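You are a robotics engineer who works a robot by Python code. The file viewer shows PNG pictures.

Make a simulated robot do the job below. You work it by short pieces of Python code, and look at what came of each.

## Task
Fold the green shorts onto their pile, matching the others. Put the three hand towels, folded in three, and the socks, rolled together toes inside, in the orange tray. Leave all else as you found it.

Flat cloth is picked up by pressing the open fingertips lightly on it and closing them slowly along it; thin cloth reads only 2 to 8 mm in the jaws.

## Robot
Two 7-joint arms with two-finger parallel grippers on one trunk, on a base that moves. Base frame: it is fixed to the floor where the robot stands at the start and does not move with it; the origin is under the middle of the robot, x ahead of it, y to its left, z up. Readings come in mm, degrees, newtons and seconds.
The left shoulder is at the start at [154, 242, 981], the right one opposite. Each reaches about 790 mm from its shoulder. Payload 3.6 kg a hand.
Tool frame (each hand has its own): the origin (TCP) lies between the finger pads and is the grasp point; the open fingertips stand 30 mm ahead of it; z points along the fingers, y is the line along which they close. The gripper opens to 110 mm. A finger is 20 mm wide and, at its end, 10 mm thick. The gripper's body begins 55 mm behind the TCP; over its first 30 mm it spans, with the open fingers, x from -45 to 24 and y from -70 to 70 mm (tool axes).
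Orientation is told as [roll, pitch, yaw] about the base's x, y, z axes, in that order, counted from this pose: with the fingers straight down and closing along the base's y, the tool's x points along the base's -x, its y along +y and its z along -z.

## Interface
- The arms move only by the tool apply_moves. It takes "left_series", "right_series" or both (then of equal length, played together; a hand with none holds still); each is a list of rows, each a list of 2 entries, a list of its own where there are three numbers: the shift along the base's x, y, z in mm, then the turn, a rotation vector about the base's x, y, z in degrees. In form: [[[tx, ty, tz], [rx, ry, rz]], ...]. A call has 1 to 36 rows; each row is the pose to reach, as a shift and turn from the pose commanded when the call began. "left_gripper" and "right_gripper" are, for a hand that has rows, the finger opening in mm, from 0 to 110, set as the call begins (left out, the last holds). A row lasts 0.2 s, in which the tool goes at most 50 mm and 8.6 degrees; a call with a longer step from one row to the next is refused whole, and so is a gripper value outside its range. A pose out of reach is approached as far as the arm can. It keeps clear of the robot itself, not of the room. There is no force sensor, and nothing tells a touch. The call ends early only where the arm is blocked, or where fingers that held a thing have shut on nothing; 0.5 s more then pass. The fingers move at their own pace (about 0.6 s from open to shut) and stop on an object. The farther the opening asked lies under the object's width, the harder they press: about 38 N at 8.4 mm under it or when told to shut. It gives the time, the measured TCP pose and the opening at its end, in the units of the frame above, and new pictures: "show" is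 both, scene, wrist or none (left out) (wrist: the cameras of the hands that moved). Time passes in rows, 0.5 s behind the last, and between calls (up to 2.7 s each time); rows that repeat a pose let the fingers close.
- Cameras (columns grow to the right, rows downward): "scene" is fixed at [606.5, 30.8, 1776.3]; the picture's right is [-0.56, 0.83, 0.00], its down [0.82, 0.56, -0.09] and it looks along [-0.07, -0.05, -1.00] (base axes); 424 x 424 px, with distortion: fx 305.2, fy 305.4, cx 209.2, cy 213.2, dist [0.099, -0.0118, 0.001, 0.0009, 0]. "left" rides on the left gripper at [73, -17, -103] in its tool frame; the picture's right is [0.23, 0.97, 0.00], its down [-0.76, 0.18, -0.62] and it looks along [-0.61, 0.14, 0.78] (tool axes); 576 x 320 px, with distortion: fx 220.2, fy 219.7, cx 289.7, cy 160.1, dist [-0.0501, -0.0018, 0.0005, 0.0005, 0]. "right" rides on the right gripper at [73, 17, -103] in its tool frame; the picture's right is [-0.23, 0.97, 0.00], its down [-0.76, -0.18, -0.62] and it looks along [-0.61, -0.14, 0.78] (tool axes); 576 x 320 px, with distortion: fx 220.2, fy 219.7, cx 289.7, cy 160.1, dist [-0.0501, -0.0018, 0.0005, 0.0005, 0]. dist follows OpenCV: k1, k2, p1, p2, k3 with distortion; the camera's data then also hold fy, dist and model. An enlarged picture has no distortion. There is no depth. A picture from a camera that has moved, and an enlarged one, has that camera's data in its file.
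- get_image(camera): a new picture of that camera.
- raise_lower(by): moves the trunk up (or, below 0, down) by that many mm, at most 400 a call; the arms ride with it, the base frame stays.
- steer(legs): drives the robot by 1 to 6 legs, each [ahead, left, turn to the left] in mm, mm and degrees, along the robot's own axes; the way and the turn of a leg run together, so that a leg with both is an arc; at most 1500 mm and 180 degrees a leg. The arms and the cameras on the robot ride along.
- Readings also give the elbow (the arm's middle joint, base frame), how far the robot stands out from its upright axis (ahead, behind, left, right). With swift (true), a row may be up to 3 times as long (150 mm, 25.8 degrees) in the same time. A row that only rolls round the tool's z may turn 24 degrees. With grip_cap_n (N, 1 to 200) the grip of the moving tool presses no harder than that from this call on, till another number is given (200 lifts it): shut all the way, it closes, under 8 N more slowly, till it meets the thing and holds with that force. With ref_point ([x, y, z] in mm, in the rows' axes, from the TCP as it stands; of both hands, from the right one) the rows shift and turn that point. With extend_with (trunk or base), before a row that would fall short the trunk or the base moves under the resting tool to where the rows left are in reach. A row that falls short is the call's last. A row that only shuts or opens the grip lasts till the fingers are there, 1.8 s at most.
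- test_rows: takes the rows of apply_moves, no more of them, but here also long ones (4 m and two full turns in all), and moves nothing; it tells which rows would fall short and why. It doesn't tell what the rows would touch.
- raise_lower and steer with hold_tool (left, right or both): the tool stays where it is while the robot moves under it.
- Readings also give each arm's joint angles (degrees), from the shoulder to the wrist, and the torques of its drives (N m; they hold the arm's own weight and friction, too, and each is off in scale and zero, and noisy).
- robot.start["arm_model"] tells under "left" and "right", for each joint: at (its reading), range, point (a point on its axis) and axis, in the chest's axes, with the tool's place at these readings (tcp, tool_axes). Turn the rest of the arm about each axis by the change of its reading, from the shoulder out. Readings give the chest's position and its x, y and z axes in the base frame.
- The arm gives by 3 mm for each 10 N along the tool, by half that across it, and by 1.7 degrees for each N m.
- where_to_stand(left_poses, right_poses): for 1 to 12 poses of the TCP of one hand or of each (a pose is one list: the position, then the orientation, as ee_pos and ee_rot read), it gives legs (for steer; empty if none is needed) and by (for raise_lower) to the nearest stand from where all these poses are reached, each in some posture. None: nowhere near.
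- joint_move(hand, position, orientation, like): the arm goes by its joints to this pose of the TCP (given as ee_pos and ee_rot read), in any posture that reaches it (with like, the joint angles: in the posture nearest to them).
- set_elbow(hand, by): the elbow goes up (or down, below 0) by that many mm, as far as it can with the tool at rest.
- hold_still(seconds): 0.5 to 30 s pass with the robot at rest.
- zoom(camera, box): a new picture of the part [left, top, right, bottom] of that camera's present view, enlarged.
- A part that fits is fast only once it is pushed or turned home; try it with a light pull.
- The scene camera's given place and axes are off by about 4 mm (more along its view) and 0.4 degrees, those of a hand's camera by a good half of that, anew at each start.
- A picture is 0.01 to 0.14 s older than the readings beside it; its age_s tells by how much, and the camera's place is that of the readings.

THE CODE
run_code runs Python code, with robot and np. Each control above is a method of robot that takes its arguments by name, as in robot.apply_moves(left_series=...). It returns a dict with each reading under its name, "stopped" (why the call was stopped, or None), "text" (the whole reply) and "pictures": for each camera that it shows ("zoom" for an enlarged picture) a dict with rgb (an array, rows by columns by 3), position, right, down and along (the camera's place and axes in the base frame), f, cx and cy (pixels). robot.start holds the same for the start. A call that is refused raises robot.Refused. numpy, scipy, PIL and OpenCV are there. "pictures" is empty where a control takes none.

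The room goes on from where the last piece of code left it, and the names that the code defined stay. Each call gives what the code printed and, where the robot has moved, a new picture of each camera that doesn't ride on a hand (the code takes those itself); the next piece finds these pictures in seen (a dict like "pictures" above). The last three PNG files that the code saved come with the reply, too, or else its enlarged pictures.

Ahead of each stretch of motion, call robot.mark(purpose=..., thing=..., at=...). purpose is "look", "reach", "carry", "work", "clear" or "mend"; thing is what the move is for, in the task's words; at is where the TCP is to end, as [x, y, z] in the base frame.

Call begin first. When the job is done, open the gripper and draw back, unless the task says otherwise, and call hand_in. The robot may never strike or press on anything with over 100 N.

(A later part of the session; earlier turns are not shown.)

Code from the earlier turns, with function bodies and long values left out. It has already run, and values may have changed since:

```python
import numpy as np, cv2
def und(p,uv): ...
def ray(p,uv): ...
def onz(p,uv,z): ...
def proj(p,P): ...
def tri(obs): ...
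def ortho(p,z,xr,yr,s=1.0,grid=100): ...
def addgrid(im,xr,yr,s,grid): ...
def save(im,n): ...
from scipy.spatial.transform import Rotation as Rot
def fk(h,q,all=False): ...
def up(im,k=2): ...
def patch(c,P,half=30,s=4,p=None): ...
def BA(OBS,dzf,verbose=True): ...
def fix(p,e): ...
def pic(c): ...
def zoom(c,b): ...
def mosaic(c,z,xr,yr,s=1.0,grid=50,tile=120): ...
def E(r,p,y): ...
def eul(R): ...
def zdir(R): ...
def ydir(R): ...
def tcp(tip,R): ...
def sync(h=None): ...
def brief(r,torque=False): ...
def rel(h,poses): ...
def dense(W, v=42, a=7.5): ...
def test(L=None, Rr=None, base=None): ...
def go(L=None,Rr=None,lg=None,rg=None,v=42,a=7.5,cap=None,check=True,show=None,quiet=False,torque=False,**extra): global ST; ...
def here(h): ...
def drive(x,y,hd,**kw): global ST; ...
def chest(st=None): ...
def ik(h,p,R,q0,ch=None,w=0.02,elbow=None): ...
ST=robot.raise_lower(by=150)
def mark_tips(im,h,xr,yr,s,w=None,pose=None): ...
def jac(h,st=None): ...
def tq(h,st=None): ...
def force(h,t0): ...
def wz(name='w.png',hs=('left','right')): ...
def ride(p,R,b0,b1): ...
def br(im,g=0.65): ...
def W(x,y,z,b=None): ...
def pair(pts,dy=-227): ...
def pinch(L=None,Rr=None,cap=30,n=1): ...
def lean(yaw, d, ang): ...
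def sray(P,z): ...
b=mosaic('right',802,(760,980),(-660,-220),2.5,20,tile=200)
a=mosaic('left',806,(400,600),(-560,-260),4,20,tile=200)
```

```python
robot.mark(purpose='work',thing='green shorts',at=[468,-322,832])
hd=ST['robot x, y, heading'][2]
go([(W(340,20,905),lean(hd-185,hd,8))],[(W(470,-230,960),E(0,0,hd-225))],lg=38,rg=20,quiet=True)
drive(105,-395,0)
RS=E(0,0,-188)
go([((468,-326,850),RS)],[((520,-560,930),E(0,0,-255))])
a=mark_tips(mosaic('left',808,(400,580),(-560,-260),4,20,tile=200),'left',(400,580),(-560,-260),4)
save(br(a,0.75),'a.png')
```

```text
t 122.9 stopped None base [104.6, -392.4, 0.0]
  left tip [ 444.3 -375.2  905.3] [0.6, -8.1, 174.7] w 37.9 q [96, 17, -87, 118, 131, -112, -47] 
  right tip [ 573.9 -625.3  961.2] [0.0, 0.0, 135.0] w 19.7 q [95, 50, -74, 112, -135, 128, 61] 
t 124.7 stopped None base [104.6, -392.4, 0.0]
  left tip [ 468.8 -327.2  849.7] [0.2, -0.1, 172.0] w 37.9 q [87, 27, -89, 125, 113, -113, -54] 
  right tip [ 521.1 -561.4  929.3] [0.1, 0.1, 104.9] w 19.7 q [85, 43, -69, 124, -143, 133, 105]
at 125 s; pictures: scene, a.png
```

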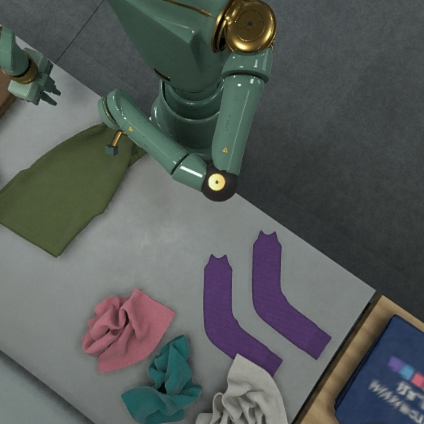

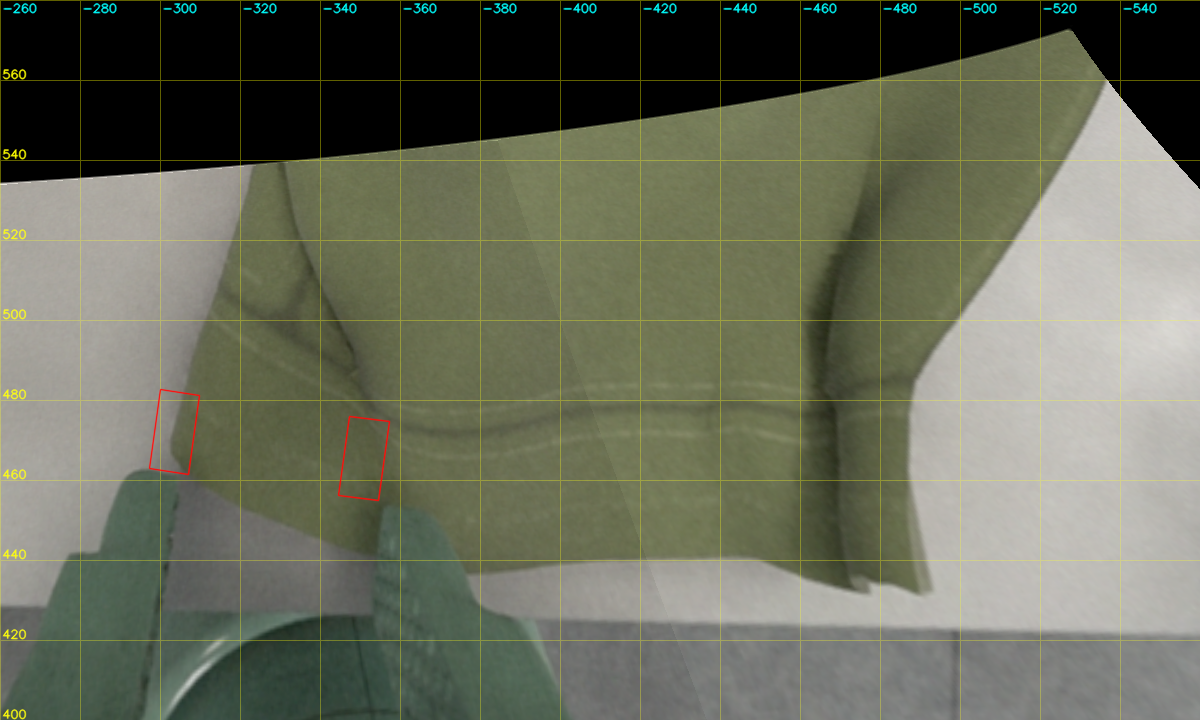

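```python
pl_=((473,-333,800),RS)
go([((473,-333,815),RS),pl_+(8,)],quiet=True)
pinch(pl_,None)
RP=E(8,0,0)*E(0,0,-270)
go([((472,-325,812),RS,12),((466,-292,810),E(0,0,-184),15)],[((500,-500,880),RP),((495,-480,860),RP)])
wz()
save(mosaic('scene',802,(350,980),(-700,-100),1.4,50,tile=130),'b.png')
```

```text
t 128.2 stopped None base [104.6, -392.4, 0.0]
  left tip [ 473.7 -335.   803.3] [0.2, 0.0, 172.0] w 12.7 q [80, 26, -91, 120, 104, -110, -58] 
  right tip [ 520.7 -561.4  929.5] [0.1, 0.1, 104.9] w 19.7 q [85, 43, -69, 124, -143, 133, 105] 
t 128.7 stopped None base [104.6, -392.4, 0.0]
  left tip [ 473.6 -335.2  803.2] [0.3, 0.1, 172.0] w 7.6 q [80, 26, -91, 120, 104, -110, -58] 
  right tip [ 520.7 -561.5  929.5] [0.1, 0.1, 104.9] w 19.7 q [85, 43, -69, 124, -143, 133, 105] 
t 130.5 stopped None base [104.6, -392.4, 0.0]
  left tip [ 466.4 -293.4  809.7] [0.1, 0.0, 175.9] w 7.0 q [80, 34, -90, 127, 105, -111, -55] 
  right tip [ 495.7 -480.7  859.3] [0.1, -8.0, 90.1] w 19.7 q [73, 34, -71, 125, -148, 120, 134]
at 131 s; pictures: scene, w.png, b.png
```

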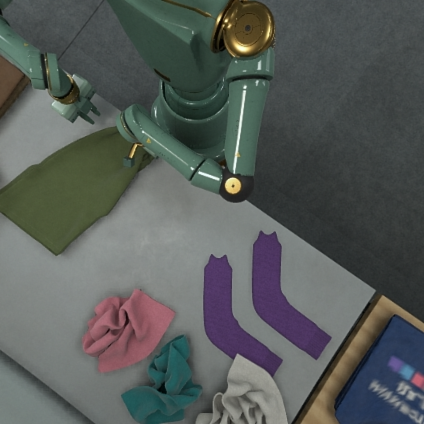

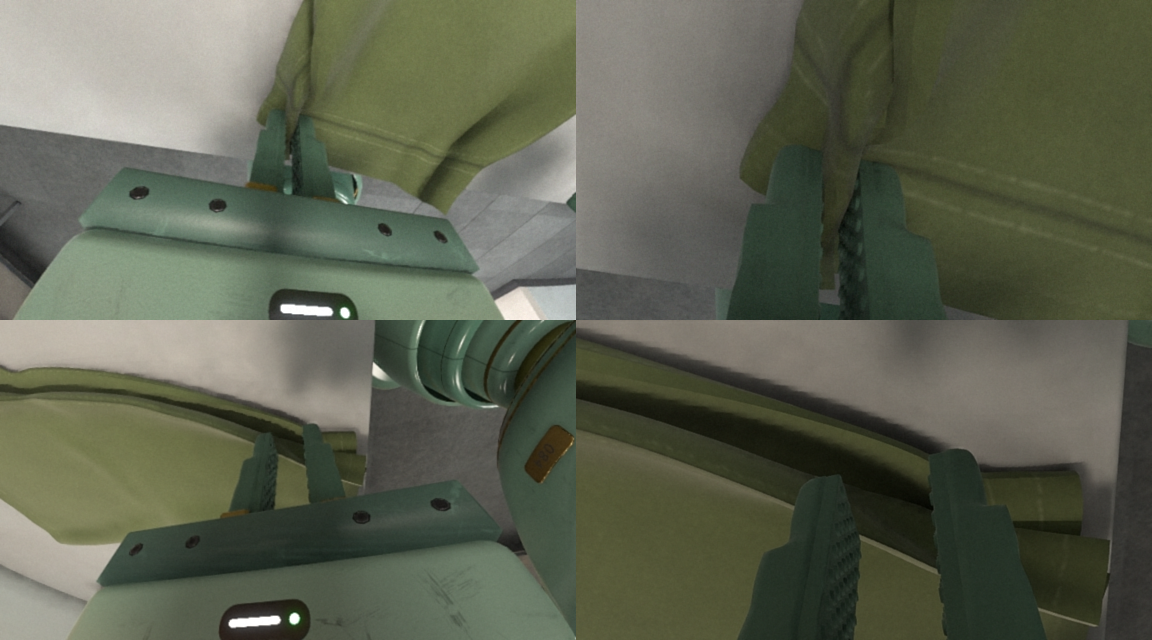

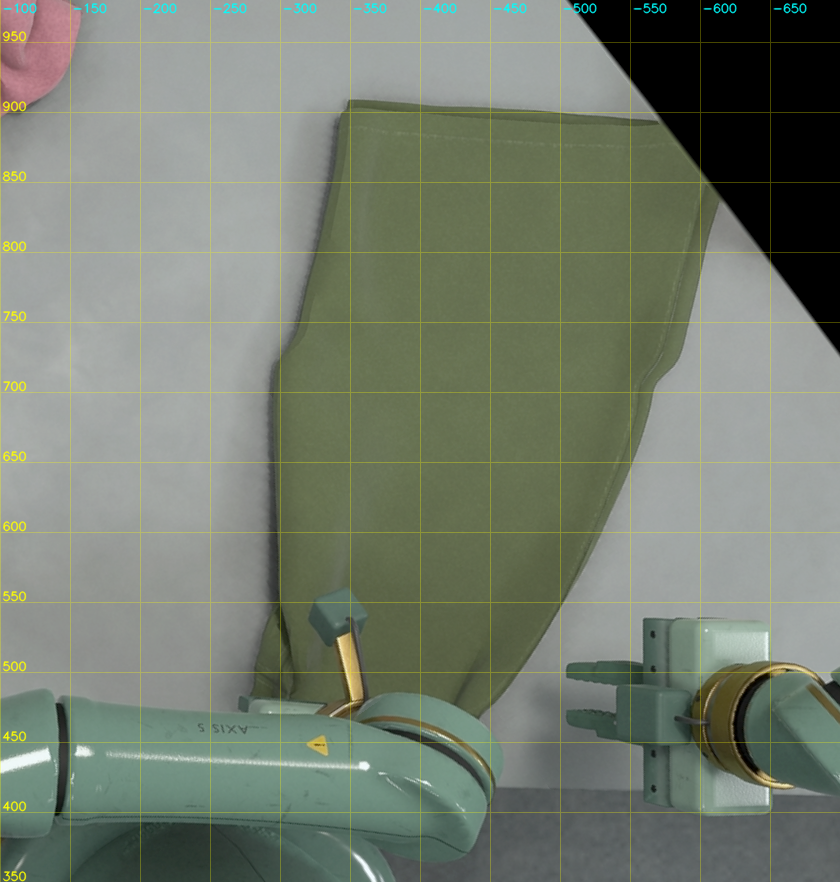

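```python
RP=E(14,0,0)*E(0,0,-270)
go(None,[((505,-448,825),RP),((505,-448,802.5),RP,9)],rg=0,cap=30)
go([((408,-290,808),E(0,0,-180),16)],[((455,-462,802.5),RP,16)])
wz()
save(mosaic('scene',802,(330,930),(-700,-100),1.4,50,tile=130),'b.png')
```

```text
t 131.9 stopped None base [104.6, -392.4, 0.0]
  left tip [ 466.3 -293.4  809.8] [0.0, 0.0, 175.8] w 7.0 q [80, 34, -90, 127, 105, -111, -55] 
  right tip [ 505.7 -448.8  802.6] [-0.1, -13.9, 90.3] w 0.0 q [63, 31, -70, 118, -152, 108, 133] 
t 133.0 stopped None base [104.6, -392.4, 0.0]
  left tip [ 408.6 -291.   808.3] [-0.1, 0.1, 179.9] w 7.0 q [80, 33, -95, 137, 102, -112, -39] 
  right tip [ 456.5 -463.5  801.8] [-0.2, -14.0, 90.3] w 0.0 q [59, 36, -72, 129, -155, 109, 139]
at 133 s; pictures: scene, w.png, b.png
```

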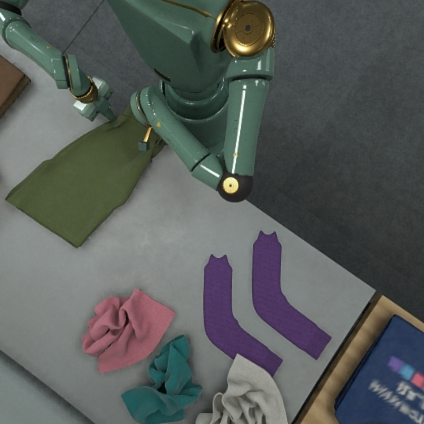

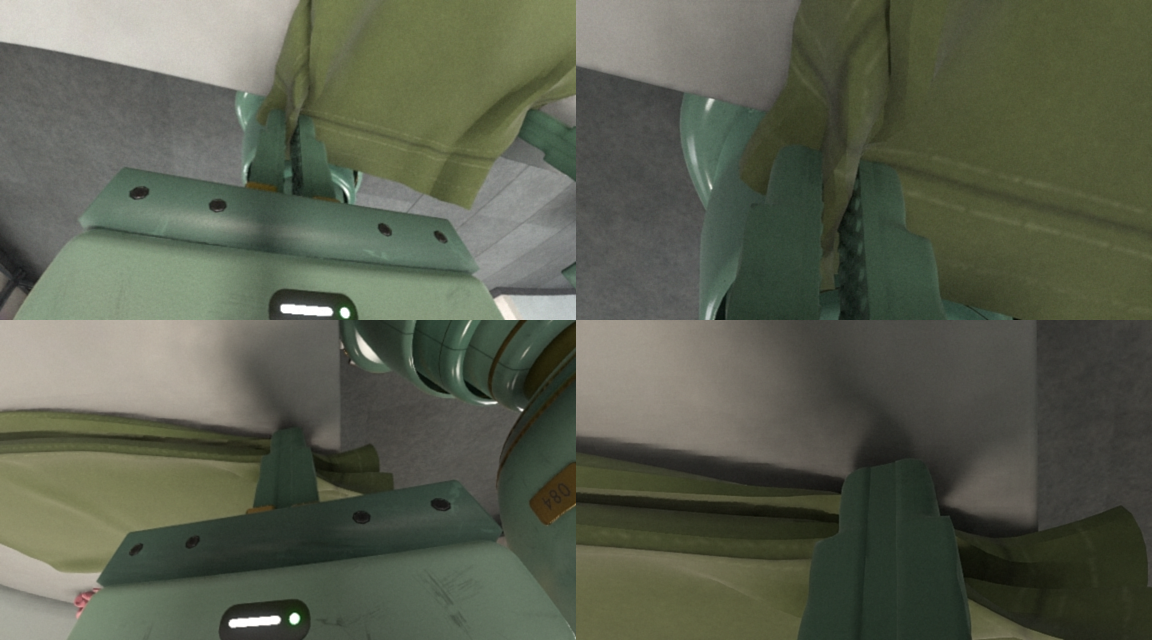

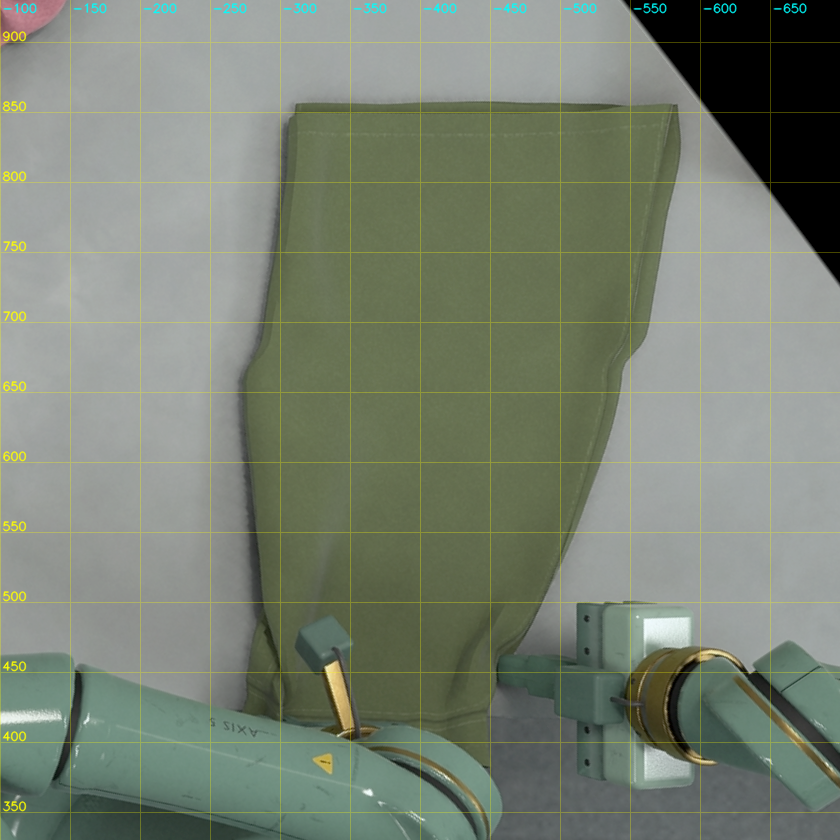

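```python
def HL(p,s=16): return E(0,p+68,0)*E(0,0,-s)*E(0,-68,0)*E(0,0,-90)
def HR(p,s=16): return E(0,p+68,0)*E(0,0,s)*E(0,-68,0)*E(0,0,-270)
for bx in(-20,-60):
    seq=[((380,900),-30),((350,830),-60),((350,799),-68),((412,799),-68),((385,900),-62),((370,1105),-45),((385,1040),-40),((500,925),-20),((620,817),-8)]
    print(bx,test([((x,-298,z),HL(p)) for (x,z),p in seq],[((x,-435,z),HR(p)) for (x,z),p in seq],(bx,-366,0))[:700])
```

```text
-20 left hand would fall short: row 2, 3, 4, 5, 6, 7, 8 (row 2: joint 4 at its end (1 is at the shoulder); short by 90.0 mm and 33.0 degrees; another posture of the arm reaches the last pose; with extend_with the robot looks for a place from which the rows are in reach)
right hand would fall short: row 2, 3, 4, 5, 6, 7 (row 2: joint 4, 5 at its end (1 is at the shoulder); short by 89.0 mm and 30.0 degrees; another posture of the arm reaches the last pose; with extend_with the robot looks for a place from which the rows are in reach)
-60 left hand would fall short: row 6, 7, 8 (row 6: joint 4 at its end (1 is at the shoulder); short by 210.0 mm and 18.0 degrees; another posture of the arm reaches the last pose; with extend_with the robot looks for a place from which the rows are in reach)
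right hand would fall short: row 2, 3, 4, 5, 6 (row 2: joint 5, 7 at its end (1 is at the shoulder); short by 77.0 mm and 26.0 degrees; another posture of the arm reaches the last pose; with extend_with the robot looks for a place from which the rows are in reach)
at 133 s; pictures: scene
```

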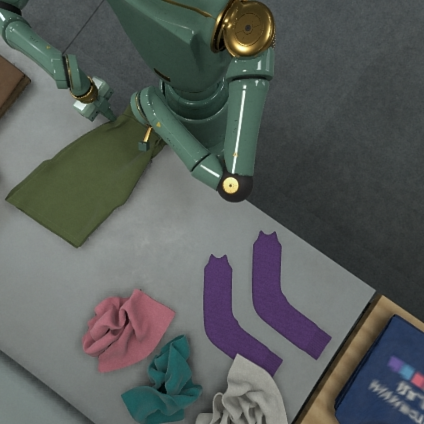

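```python
def trace(h,wps,base,q0=None,n=6,elb=None,show=True):
    b0=ST['robot x, y, heading']; q=np.array(ST[h+'_joint angles'] if q0 is None else q0,float); prev=here(h) if q0 is None else None; out=[]
    for k,w in enumerate(wps):
        b=base[k] if isinstance(base,list) else base
        p,R=ride(w[0],w[1],b,b0)
        if prev is None: prev=(p,R)
        worst=0
        for j in range(1,n+1):
            Rj=Rot.from_rotvec((R*prev[1].inv()).as_rotvec()*j/n)*prev[1]; pj=prev[0]+(p-prev[0])*j/n
            q,e,pts=ik(h,tcp(pj,Rj),Rj,q,w=0.03,elbow=elb); worst=max(worst,e)
        prev=(p,R); out.append(q)
        if show: print(h,np.round(w[0]),q.round(),'err',round(worst),'elbow',pts[3].round())
    return out
seq=[((380,900),-30),((350,830),-60),((350,799),-68),((412,799),-68),((385,900),-62),((370,1105),-45),((385,1040),-40),((440,985),-30)]
for bx in(-130,-190):
    print(bx,test([((x,-298,z),HL(p)) for (x,z),p in seq],[((x,-435,z),HR(p)) for (x,z),p in seq],(bx,-366,0))[:700])
_=trace('left',[((x,-298,z),HL(p)) for (x,z),p in seq],(-150,-366,0))
_=trace('right',[((x,-435,z),HR(p)) for (x,z),p in seq],(-150,-366,0))
```

```text
-130 right hand would fall short: row 2, 3, 4, 5, 6 (row 2: joint 5, 7 at its end (1 is at the shoulder); short by 64.0 mm and 21.0 degrees; another posture of the arm reaches the last pose; with extend_with the robot looks for a place from which the rows are in reach)
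-190 right hand would fall short: row 2, 3, 4, 5, 6 (row 2: joint 5, 7 at its end (1 is at the shoulder); short by 53.0 mm and 17.0 degrees; another posture of the arm reaches the last pose; with extend_with the robot looks for a place from which the rows are in reach)
left [ 380 -298  900] [ 80.  36. -75. 118.  79. -94.   8.] err 0 elbow [ 450.    7. 1045.]
left [ 350 -298  830] [ 59.  39. -89. 127.  15. -87.  19.] err 0 elbow [391.  19. 959.]
left [ 350 -298  799] [ 55.  37. -94. 120.  -4. -83.  24.] err 0 elbow [377.  13. 940.]
left [ 412 -298  799] [ 61.  35. -93. 110.  -1. -73.  22.] err 0 elbow [403.   3. 958.]
left [ 385 -298  900] [ 69.  39. -85. 129.  28. -90.  16.] err 0 elbow [419.  19. 998.]
left [ 370 -298 1105] [ 104.   35.  -68.  125.   99. -110.   20.] err 0 elbow [ 465.    4. 1161.]
left [ 385 -298 1040] [  96.   35.  -69.  123.   92. -106.   15.] err 0 elbow [ 465.    5. 1118.]
left [ 440 -298  985] [ 90.  31. -69. 105.  93. -99.  -0.] err 0 elbow [ 474.  -16. 1089.]
right [ 380 -435  900] [  75.   34.  -69.  118. -162.  100.  125.] err 0 elbow [ 445. -786. 1020.]
right [ 350 -435  830] [ 110.   27. -123.  122. -164.   69.  172.] err 92 elbow [ 482. -759. 1161.]
right [ 350 -435  799] [ 108.   23. -126.  116. -164.   67.  172.] err 130 elbow [ 491. -737. 1152.]
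right [ 412 -435  799] [ 105.   23. -125.  105. -164.   57.  172.] err 127 elbow [ 491. -738. 1136.]
right [ 385 -435  900] [ 117.   29. -121.  124. -164.   70.  172.] err 105 elbow [ 472. -768. 1197.]
right [ 370 -435 1105] [ 136.   37. -102.  125. -129.   77.  153.] err 46 elbow [ 418. -800. 1281.]
right [ 385 -435 1040] [ 128.   36. -105.  123. -132.   73.  154.] err 0 elbow [ 439. -796. 1249.]
right [ 440 -435  985] [ 119.   31. -106.  104. -120.   67.  141.] err 0 elbow [ 465. -775. 1213.]
at 133 s; pictures: scene
```

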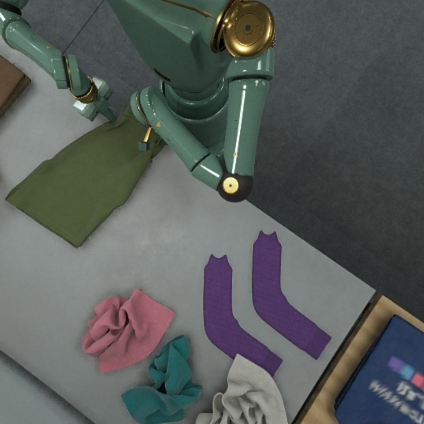

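```python
robot.mark(purpose='clear',thing='green shorts',at=[440,-280,930])
go([((408,-290,814),E(0,0,-180),6),((430,-285,860),E(0,0,-170)),((480,-270,910),E(0,-10,0)*E(0,0,-120))],[((455,-462,815),RP,13),((470,-475,860),RP),((500,-540,930),E(0,0,-270))],lg=45,rg=50)
robot.mark(purpose='reach',thing='green shorts',at=[385,-298,810])
drive(-140,-366,0)
Rt=HR(-50); pt=tcp((330,-450,890),Rt)
q,e,pts=ik('right',pt,Rt,np.array([75,36,-80,122,55,-90,12.]),w=0.03); print(q.round(),e)
q0=np.array(ST['right_joint angles']); C,c0=chest()
for s in np.linspace(0,1,9):
    p,R=fk('right',q0+(q-q0)*s); print((C@(p+30*R[:,2])+c0).round(),(C@R[:,2]).round(2))
save(mosaic('scene',802,(330,930),(-700,-100),1.4,50,tile=130),'b.png')
```

```text
t 135.6 stopped None base [104.6, -392.4, 0.0]
  left tip [ 480.6 -271.3  909.3] [8.8, 4.8, -119.5] w 44.9 q [103, 38, -94, 137, 113, -108, 14] 
  right tip [ 501.1 -541.3  929.4] [0.0, -0.2, 90.0] w 50.3 q [86, 40, -70, 127, -141, 132, 126] 
t 137.7 stopped None base [-142.2, -365.8, 0.0]
  left tip [ 231.9 -243.7  910.1] [8.8, 4.9, -119.6] w 44.9 q [103, 39, -94, 137, 114, -108, 14] 
  right tip [ 252.6 -513.6  929.6] [-0.1, -0.2, 90.1] w 50.3 q [86, 40, -70, 127, -141, 132, 126] 
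[  69.   41.  -83.  139.   45. -100.   21.] 0.009922612386484337
[ 252. -514.  930.] [ 0.  0. -1.]
[ 212. -441.  926.] [-0.15  0.32 -0.94]
[ 163. -369.  962.] [-0.33  0.64 -0.69]
[ 144. -316. 1031.] [-0.38  0.87 -0.3 ]
[ 177. -292. 1095.] [-0.18  0.98  0.06]
[ 250. -295. 1110.] [0.2  0.96 0.2 ]
[ 320. -326. 1062.] [0.57 0.82 0.04]
[ 349. -380.  973.] [ 0.76  0.57 -0.31]
[ 330. -450.  890.] [ 0.73  0.26 -0.63]
at 138 s; pictures: scene, b.png
```

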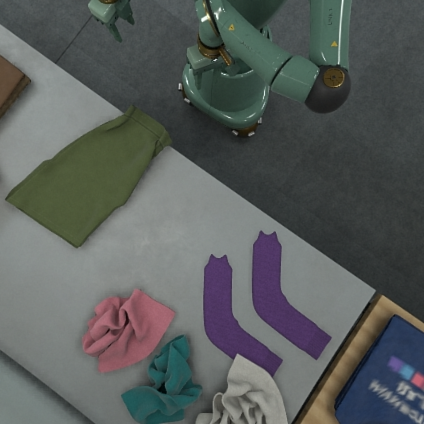

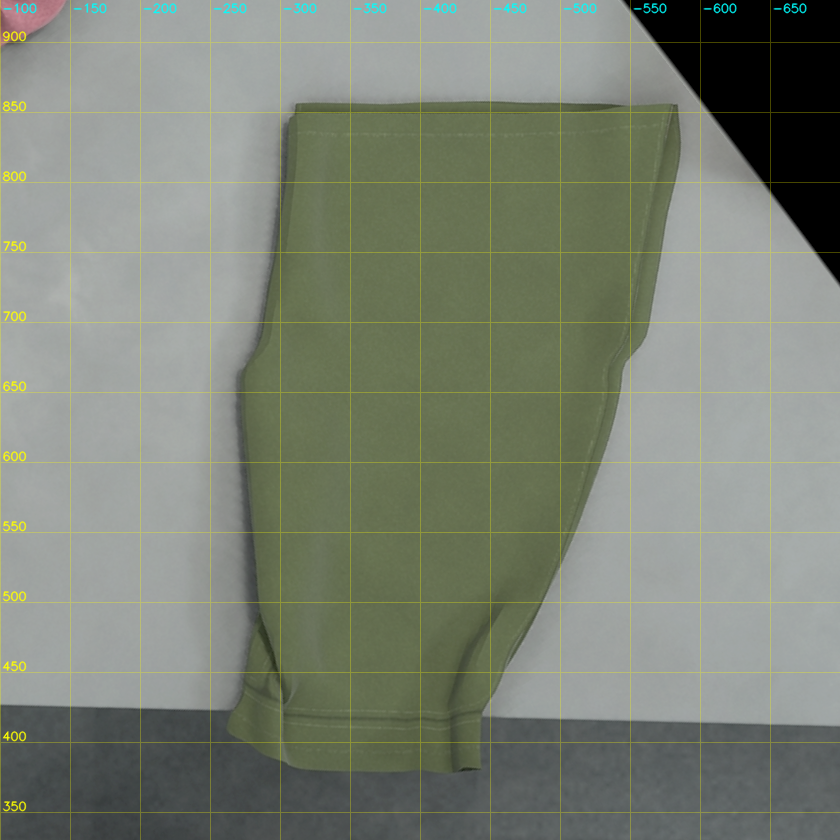

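```python
go([((320,-250,860),HL(-40)),((340,-270,801),HL(-68))],quiet=True)
def jm(h,tip,R,like):
    global ST
    r=robot.joint_move(hand=h,position=tcp(tip,R).tolist(),orientation=R.as_euler('xyz',degrees=True).tolist(),like=[float(v) for v in like]); ST=r; sync(h); brief(r)
jm('right',(335,-460,840),HR(-62),[60,40,-88,132,15,-92,22])
def rot_view(h):
    im=pic(h)['rgb']; return up(np.ascontiguousarray(np.rot90(im,1 if h=='left' else -1)),2)
save(br(np.hstack([rot_view('left'),rot_view('right')]),0.75),'w.png')
```

```text
t 144.7 stopped None base [-142.3, -365.8, 0.0]
  left tip [ 340.7 -270.2  800.8] [68.0, 0.1, -105.9] w 44.9 q [58, 43, -99, 125, -5, -84, 28] 
  right tip [ 335.3 -460.2  840.1] [-62.2, -1.8, 105.8] w 50.3 q [56, 44, -88, 133, 11, -88, 19]
at 145 s; pictures: scene, w.png
```

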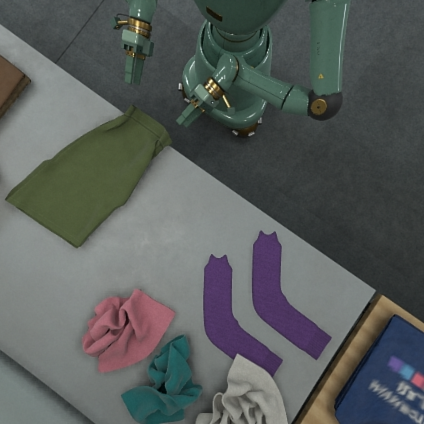

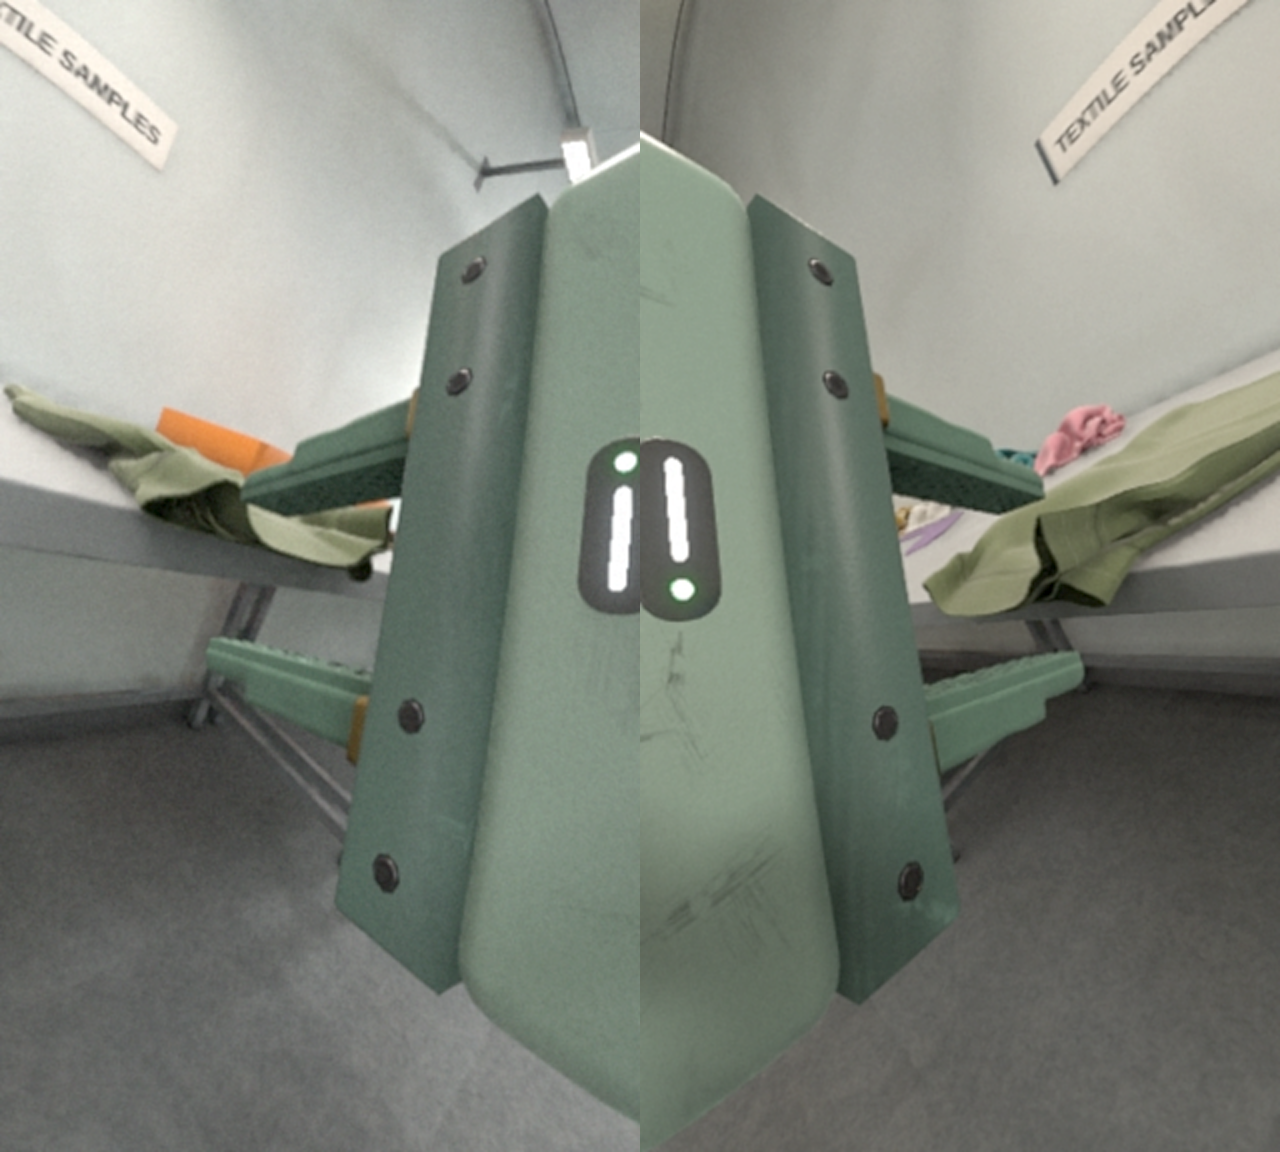

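```python
def view(c,center,fov=40,size=(900,700),upv=(0,0,1),g=0.7):
    # upright virtual picture about a 3D point, from an enlarged picture
    p=pic(c); o=np.array(p['position']); al=np.array(center,float)-o; al/=np.linalg.norm(al)
    rt=np.cross(al,upv); rt/=np.linalg.norm(rt); dn=np.cross(al,rt); Wd,Hh=size; f=Wd/2/np.tan(np.radians(fov/2))
    U,V=np.meshgrid(np.arange(Wd),np.arange(Hh)); D=al+((U.ravel()-Wd/2)/f)[:,None]*rt+((V.ravel()-Hh/2)/f)[:,None]*dn
    P=o+D*300; uv=proj(p,P); H0,W0=p['rgb'].shape[:2]; ok=(uv[:,0]>=0)&(uv[:,0]<W0)&(uv[:,1]>=0)&(uv[:,1]<H0)
    lo=np.maximum(uv[ok].min(0)-2,0); hi=np.minimum(uv[ok].max(0)+2,[W0,H0]); zp=zoom(c,[lo[0],lo[1],hi[0],hi[1]])
    w=proj(zp,P).astype(np.float32); im=cv2.remap(zp['rgb'],w[:,0].reshape(Hh,Wd),w[:,1].reshape(Hh,Wd),cv2.INTER_CUBIC)
    return dict(rgb=br(im,g),position=o,right=rt,down=dn,along=al,f=f,cx=Wd/2,cy=Hh/2)
VL=view('left',(395,-330,800),fov=50,size=(1000,520)); VR=view('right',(390,-400,800),fov=50,size=(1000,520))
save(np.vstack([VL['rgb'],VR['rgb']]),'a.png')
```

```text
at 145 s; pictures: a.png
```

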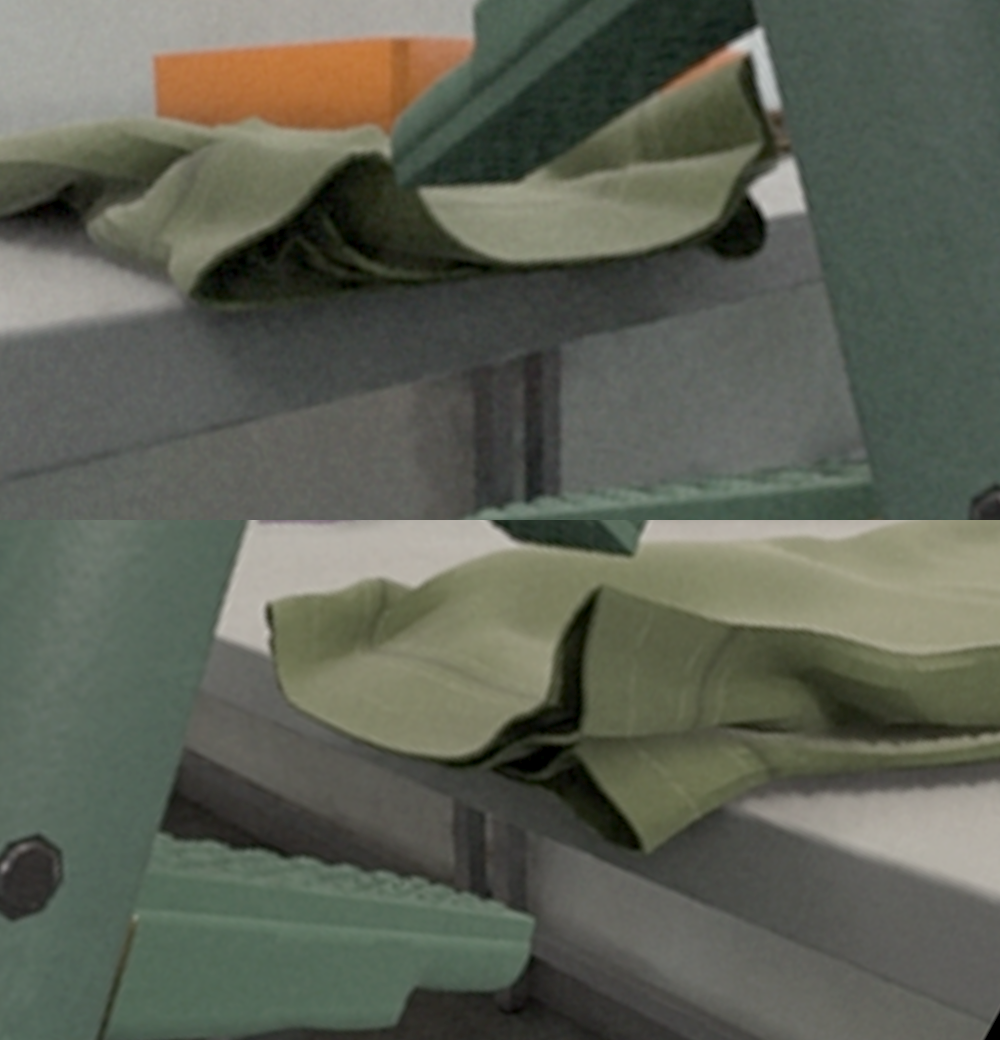

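```python
print('edge L',onz(VL,[(0,333),(185,298),(790,215)],797).round(),'edge R',onz(VR,[(750,803-520),(1000,890-520),(220,637-520)],797).round())
print('B top corner',tri([(VL,(750,52)),(VR,(600,586-520))]),'A low corner',tri([(VL,(755,255)),(VR,(646,852-520))]),'fold top',tri([(VL,(365,152)),(VR,(270,603-520))]))
go([((365,-292,802),HL(-68)),((412,-303,801),HL(-68),18)],[((362,-440,803),HR(-68)),((410,-424,801),HR(-68),18)],lg=70,rg=76,v=30)
VL=view('left',(405,-310,800),fov=50,size=(1000,520)); VR=view('right',(400,-420,800),fov=50,size=(1000,520))
save(np.vstack([VL['rgb'],VR['rgb']]),'a.png')
```

```text
edge L [[ 413. -231.  797.]
 [ 419. -268.  797.]
 [ 407. -477.  797.]] edge R [[ 426. -443.  797.]
 [ 423. -500.  797.]
 [ 424. -213.  797.]]
B top corner (array([ 392.8, -425.9,  846.9]), array([0.1, 0.1])) A low corner (array([ 396.5, -437.4,  790.8]), array([1.6, 1.6])) fold top (array([ 396.8, -294.8,  824.6]), array([0., 0.]))
t 146.3 stopped None base [-142.3, -365.8, 0.0]
  left tip [ 412.5 -303.   801.1] [67.9, 0.1, -106.0] w 70.0 q [65, 34, -98, 111, 0, -77, 26] 
  right tip [ 410.  -424.5  800.9] [-67.8, 0.2, 106.0] w 76.4 q [58, 33, -90, 111, -1, -75, 19]
at 146 s; pictures: scene, a.png
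```

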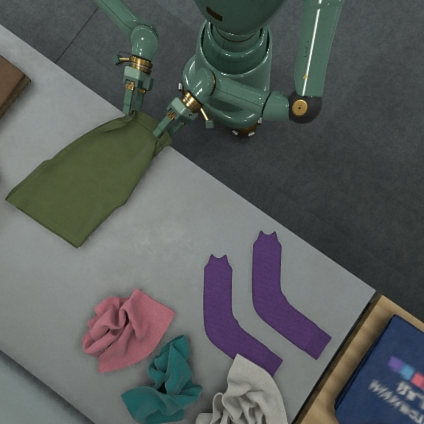

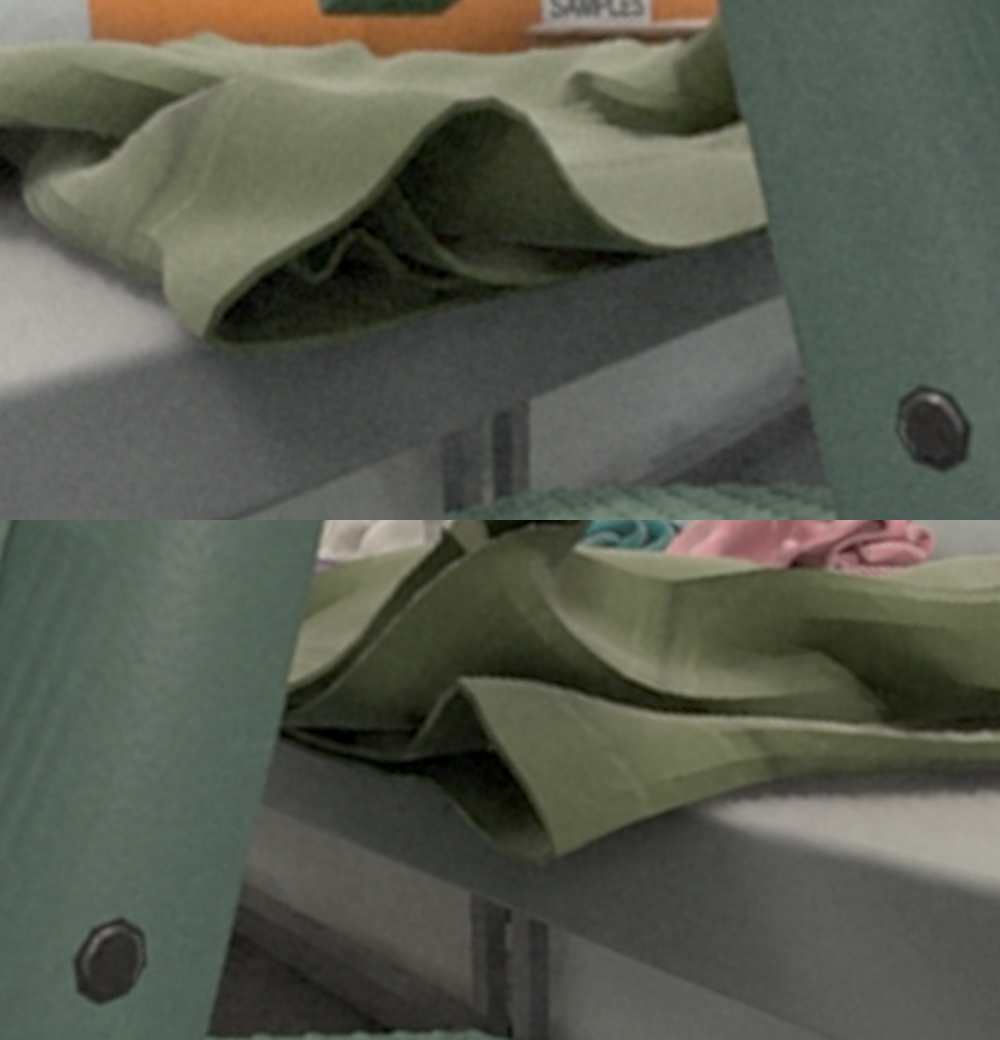

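```python
VR=view('right',(405,-420,825),fov=60,size=(1000,700)); VS=view('scene',(410,-400,820),fov=9,size=(1000,700),upv=(1,0,0),g=0.6)
save(np.vstack([VR['rgb'],VS['rgb']]),'a.png')
```

```text
at 146 s; pictures: a.png
```

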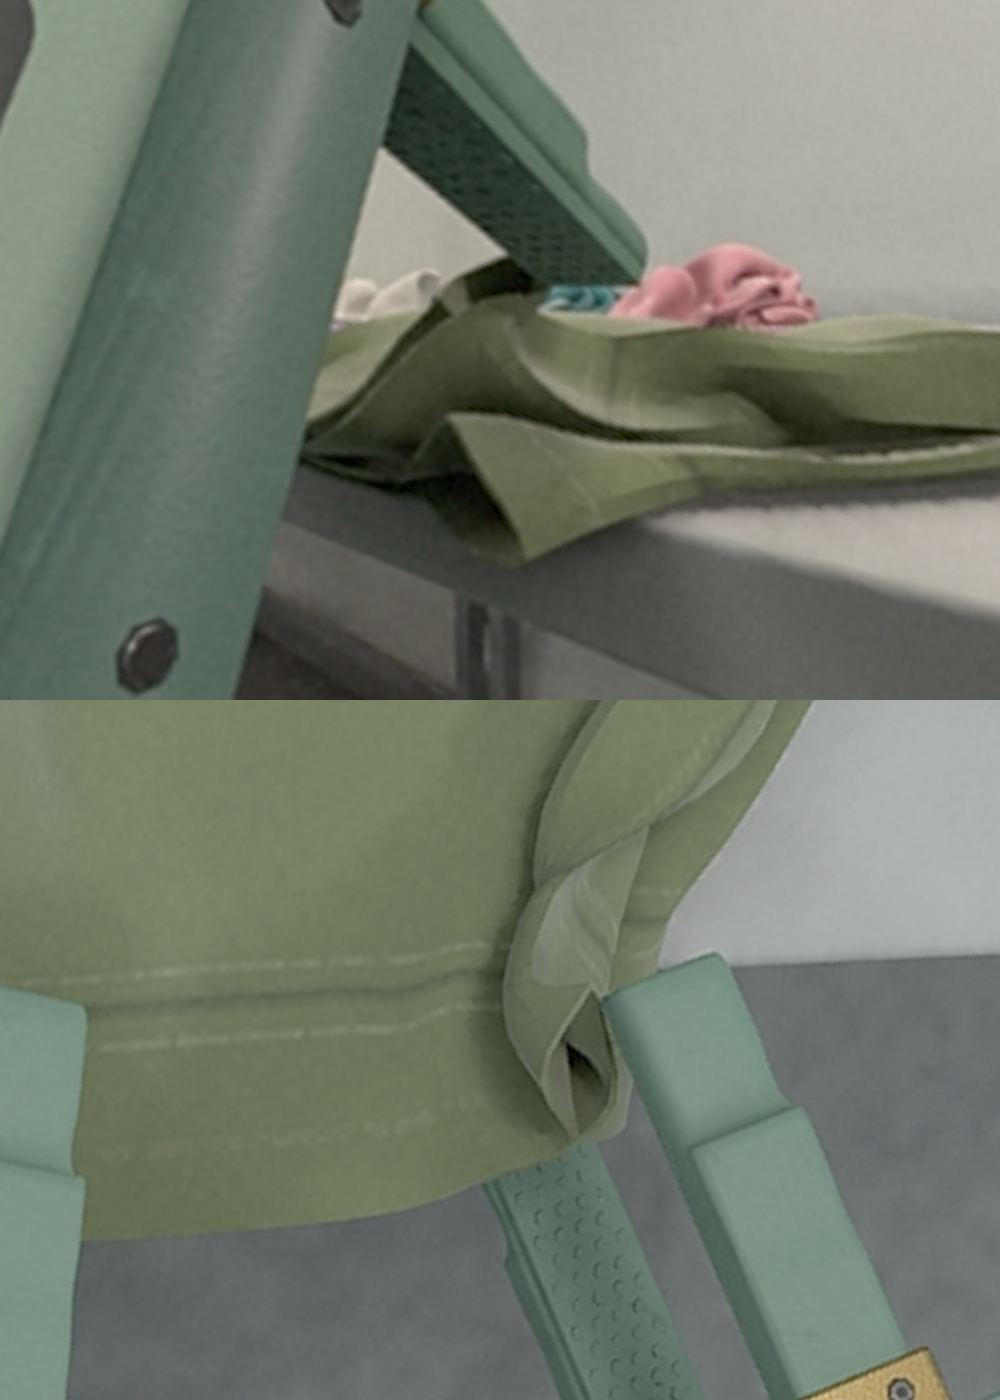

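```python
robot.mark(purpose='mend',thing='green shorts',at=[385,-432,810])
go([here('left')],[((362,-440,801),HR(-68),25),((362,-404,801),HR(-68),25)],lg=0,cap=35,quiet=True)
go(None,[((385,-397,801),HR(-68),25),((410,-391,801),HR(-68),14)],rg=44,quiet=True)
go(None,[((410,-430,801),HR(-68),12)],rg=26)
VR=view('right',(405,-420,815),fov=60,size=(1000,600)); VS=view('scene',(410,-380,810),fov=12,size=(1000,600),upv=(1,0,0),g=0.6)
save(np.vstack([VR['rgb'],VS['rgb']]),'a.png')
```

```text
t 150.2 stopped None base [-142.3, -365.8, 0.0]
  left tip [ 412.7 -303.4  802.8] [68.2, 0.1, -106.0] w 5.0 q [65, 34, -98, 112, 0, -77, 26] 
  right tip [ 409.7 -430.3  800.6] [-68.2, 0.1, 106.0] w 26.5 q [58, 34, -90, 112, -2, -75, 20]
at 150 s; pictures: scene, a.png
```

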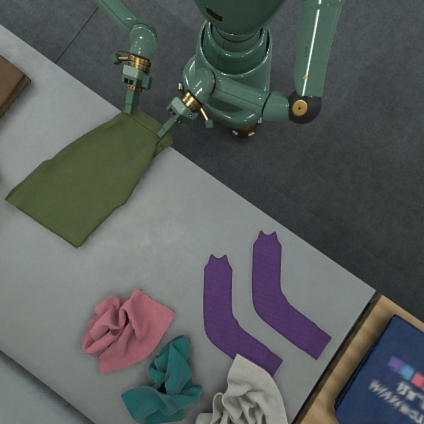

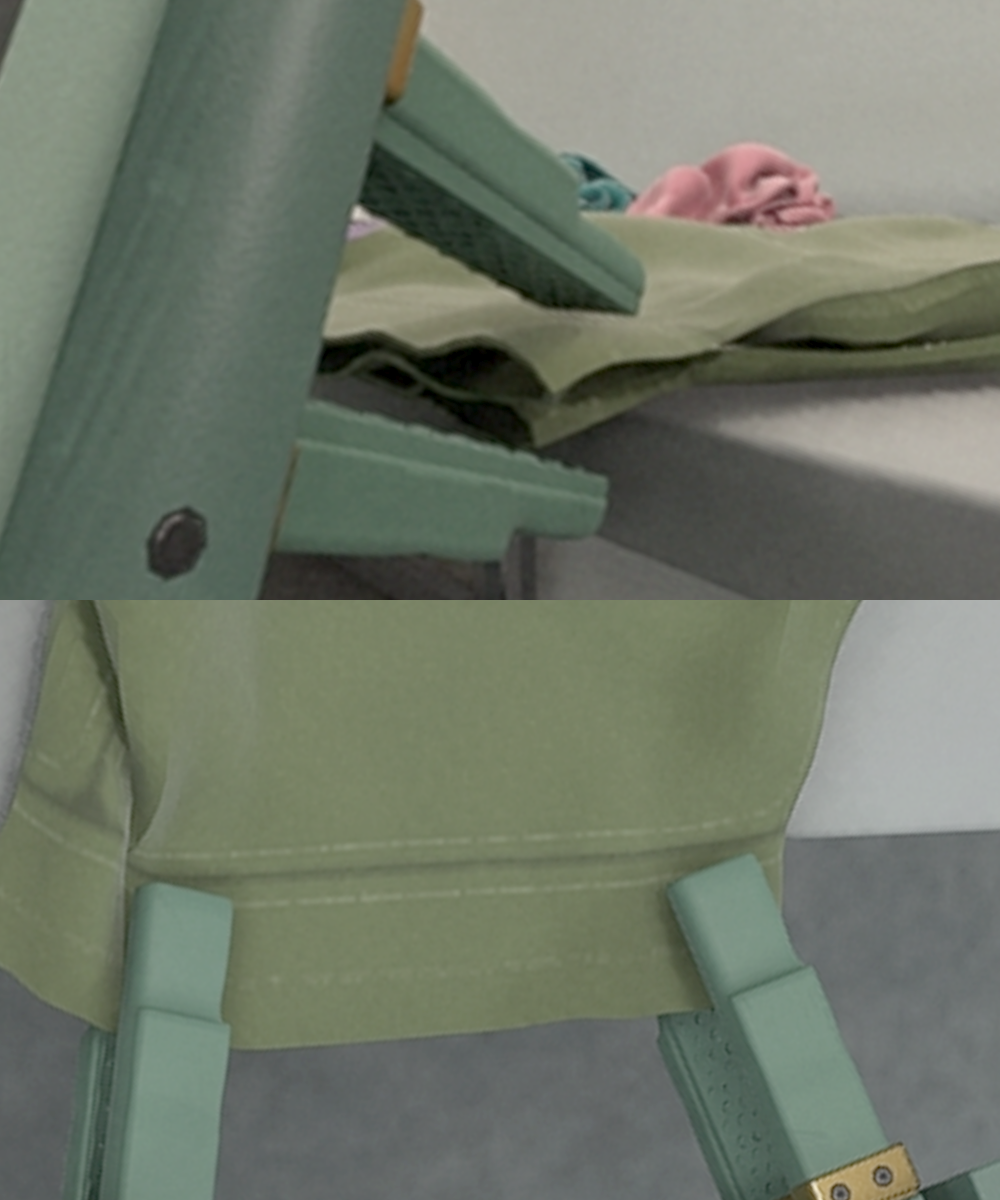

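```python
robot.mark(purpose='work',thing='green shorts',at=[620,-303,845])
go(None,[here('right')],rg=0,cap=35,check=False)
def both(seq,yl=-303,yr=-432): return [((s[0][0],yl,s[0][1]),HL(s[1]))+tuple(s[2:]) for s in seq],[((s[0][0],yr,s[0][1]),HR(s[1]))+tuple(s[2:]) for s in seq]
go(*both([((400,840),-66,22),((378,950),-56),((368,1085),-42)]),v=32)
save(mosaic('scene',802,(330,800),(-700,-100),1.6,50,tile=130),'b.png')
wz()
```

```text
t 155.6 stopped None base [-142.3, -365.8, 0.0]
  left tip [ 412.7 -303.5  802.9] [68.2, 0.1, -106.0] w 4.9 q [65, 34, -98, 112, 0, -77, 26] 
  right tip [ 409.8 -429.9  801.5] [-68.4, 0.1, 106.0] w 7.1 q [57, 34, -90, 112, -2, -75, 20] 
t 158.4 stopped None base [-142.3, -365.8, 0.0]
  left tip [ 368.8 -302.7 1085.4] [43.1, -6.9, -104.4] w 4.9 q [104, 35, -70, 126, 99, -110, 21] 
  right tip [ 368.  -431.8 1084.8] [-42.7, -6.9, 104.5] w 6.7 q [98, 32, -63, 126, 101, -118, 23]
at 159 s; pictures: scene, b.png, w.png
```

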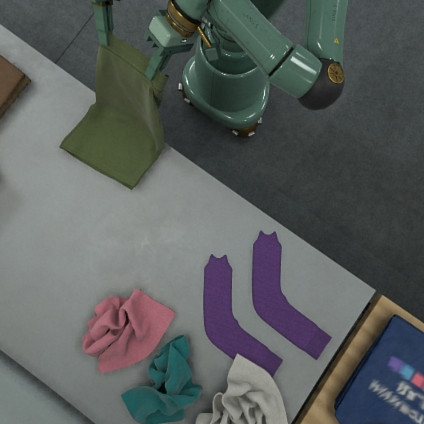

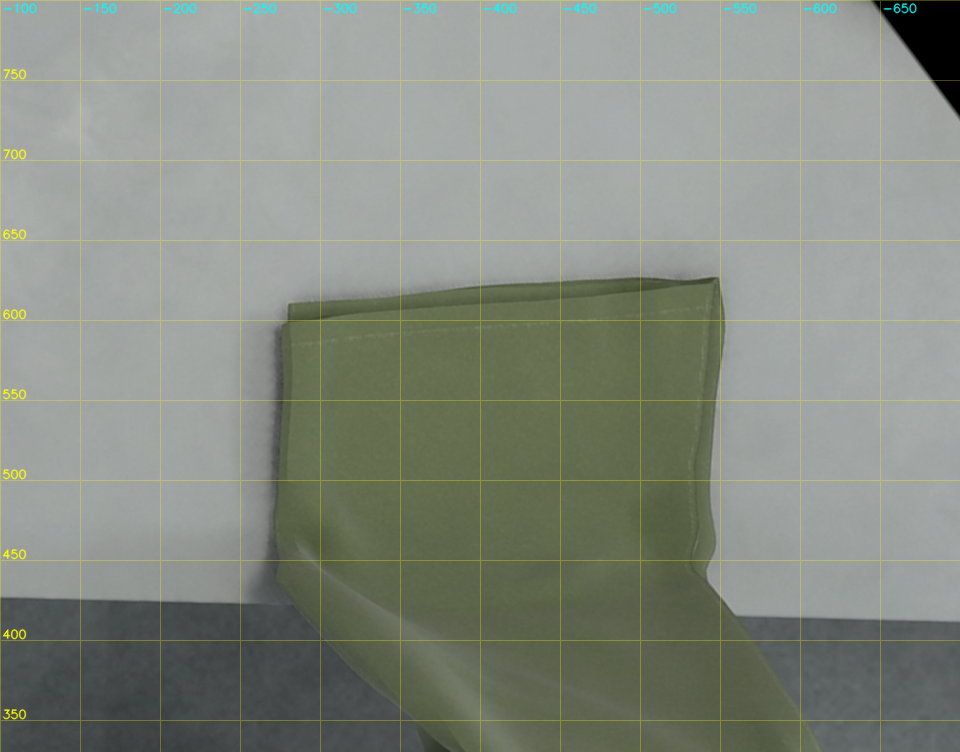

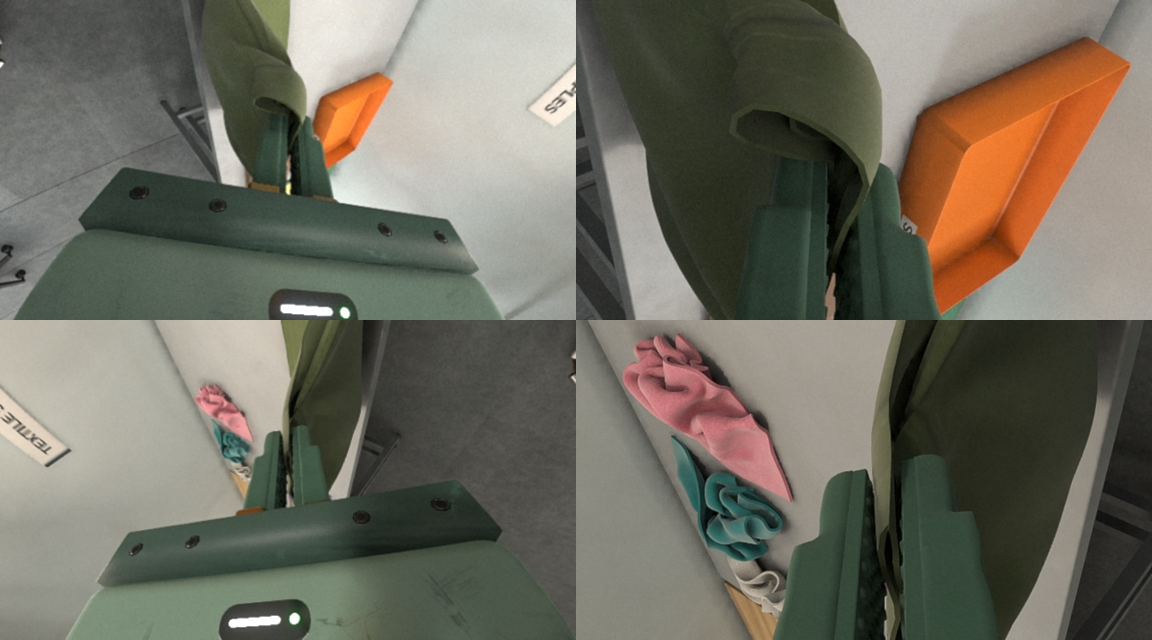

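```python
go([((366,-300,1108),HL(-40))],[((360,-429,1116),HR(-40))],v=15,quiet=True)
a=mosaic('scene',802,(330,700),(-650,-150),1.6,50,tile=130)
go([((385,-296,1045),HL(-36)),((430,-292,985),HL(-28))],[((385,-425,1045),HR(-36)),((430,-421,985),HR(-28))],v=30)
b=mosaic('scene',802,(330,700),(-650,-150),1.6,50,tile=130)
save(np.hstack([a,b]),'b.png')
```

```text
t 163.1 stopped None base [-142.3, -365.8, 0.0]
  left tip [ 430.5 -291.8  984.4] [28.9, -10.4, -102.6] w 4.9 q [91, 33, -70, 107, 97, -100, 1] 
  right tip [ 430.3 -420.9  984.1] [-28.9, -10.2, 102.7] w 6.6 q [85, 27, -63, 106, 95, -109, 4]
at 164 s; pictures: scene, b.png
```

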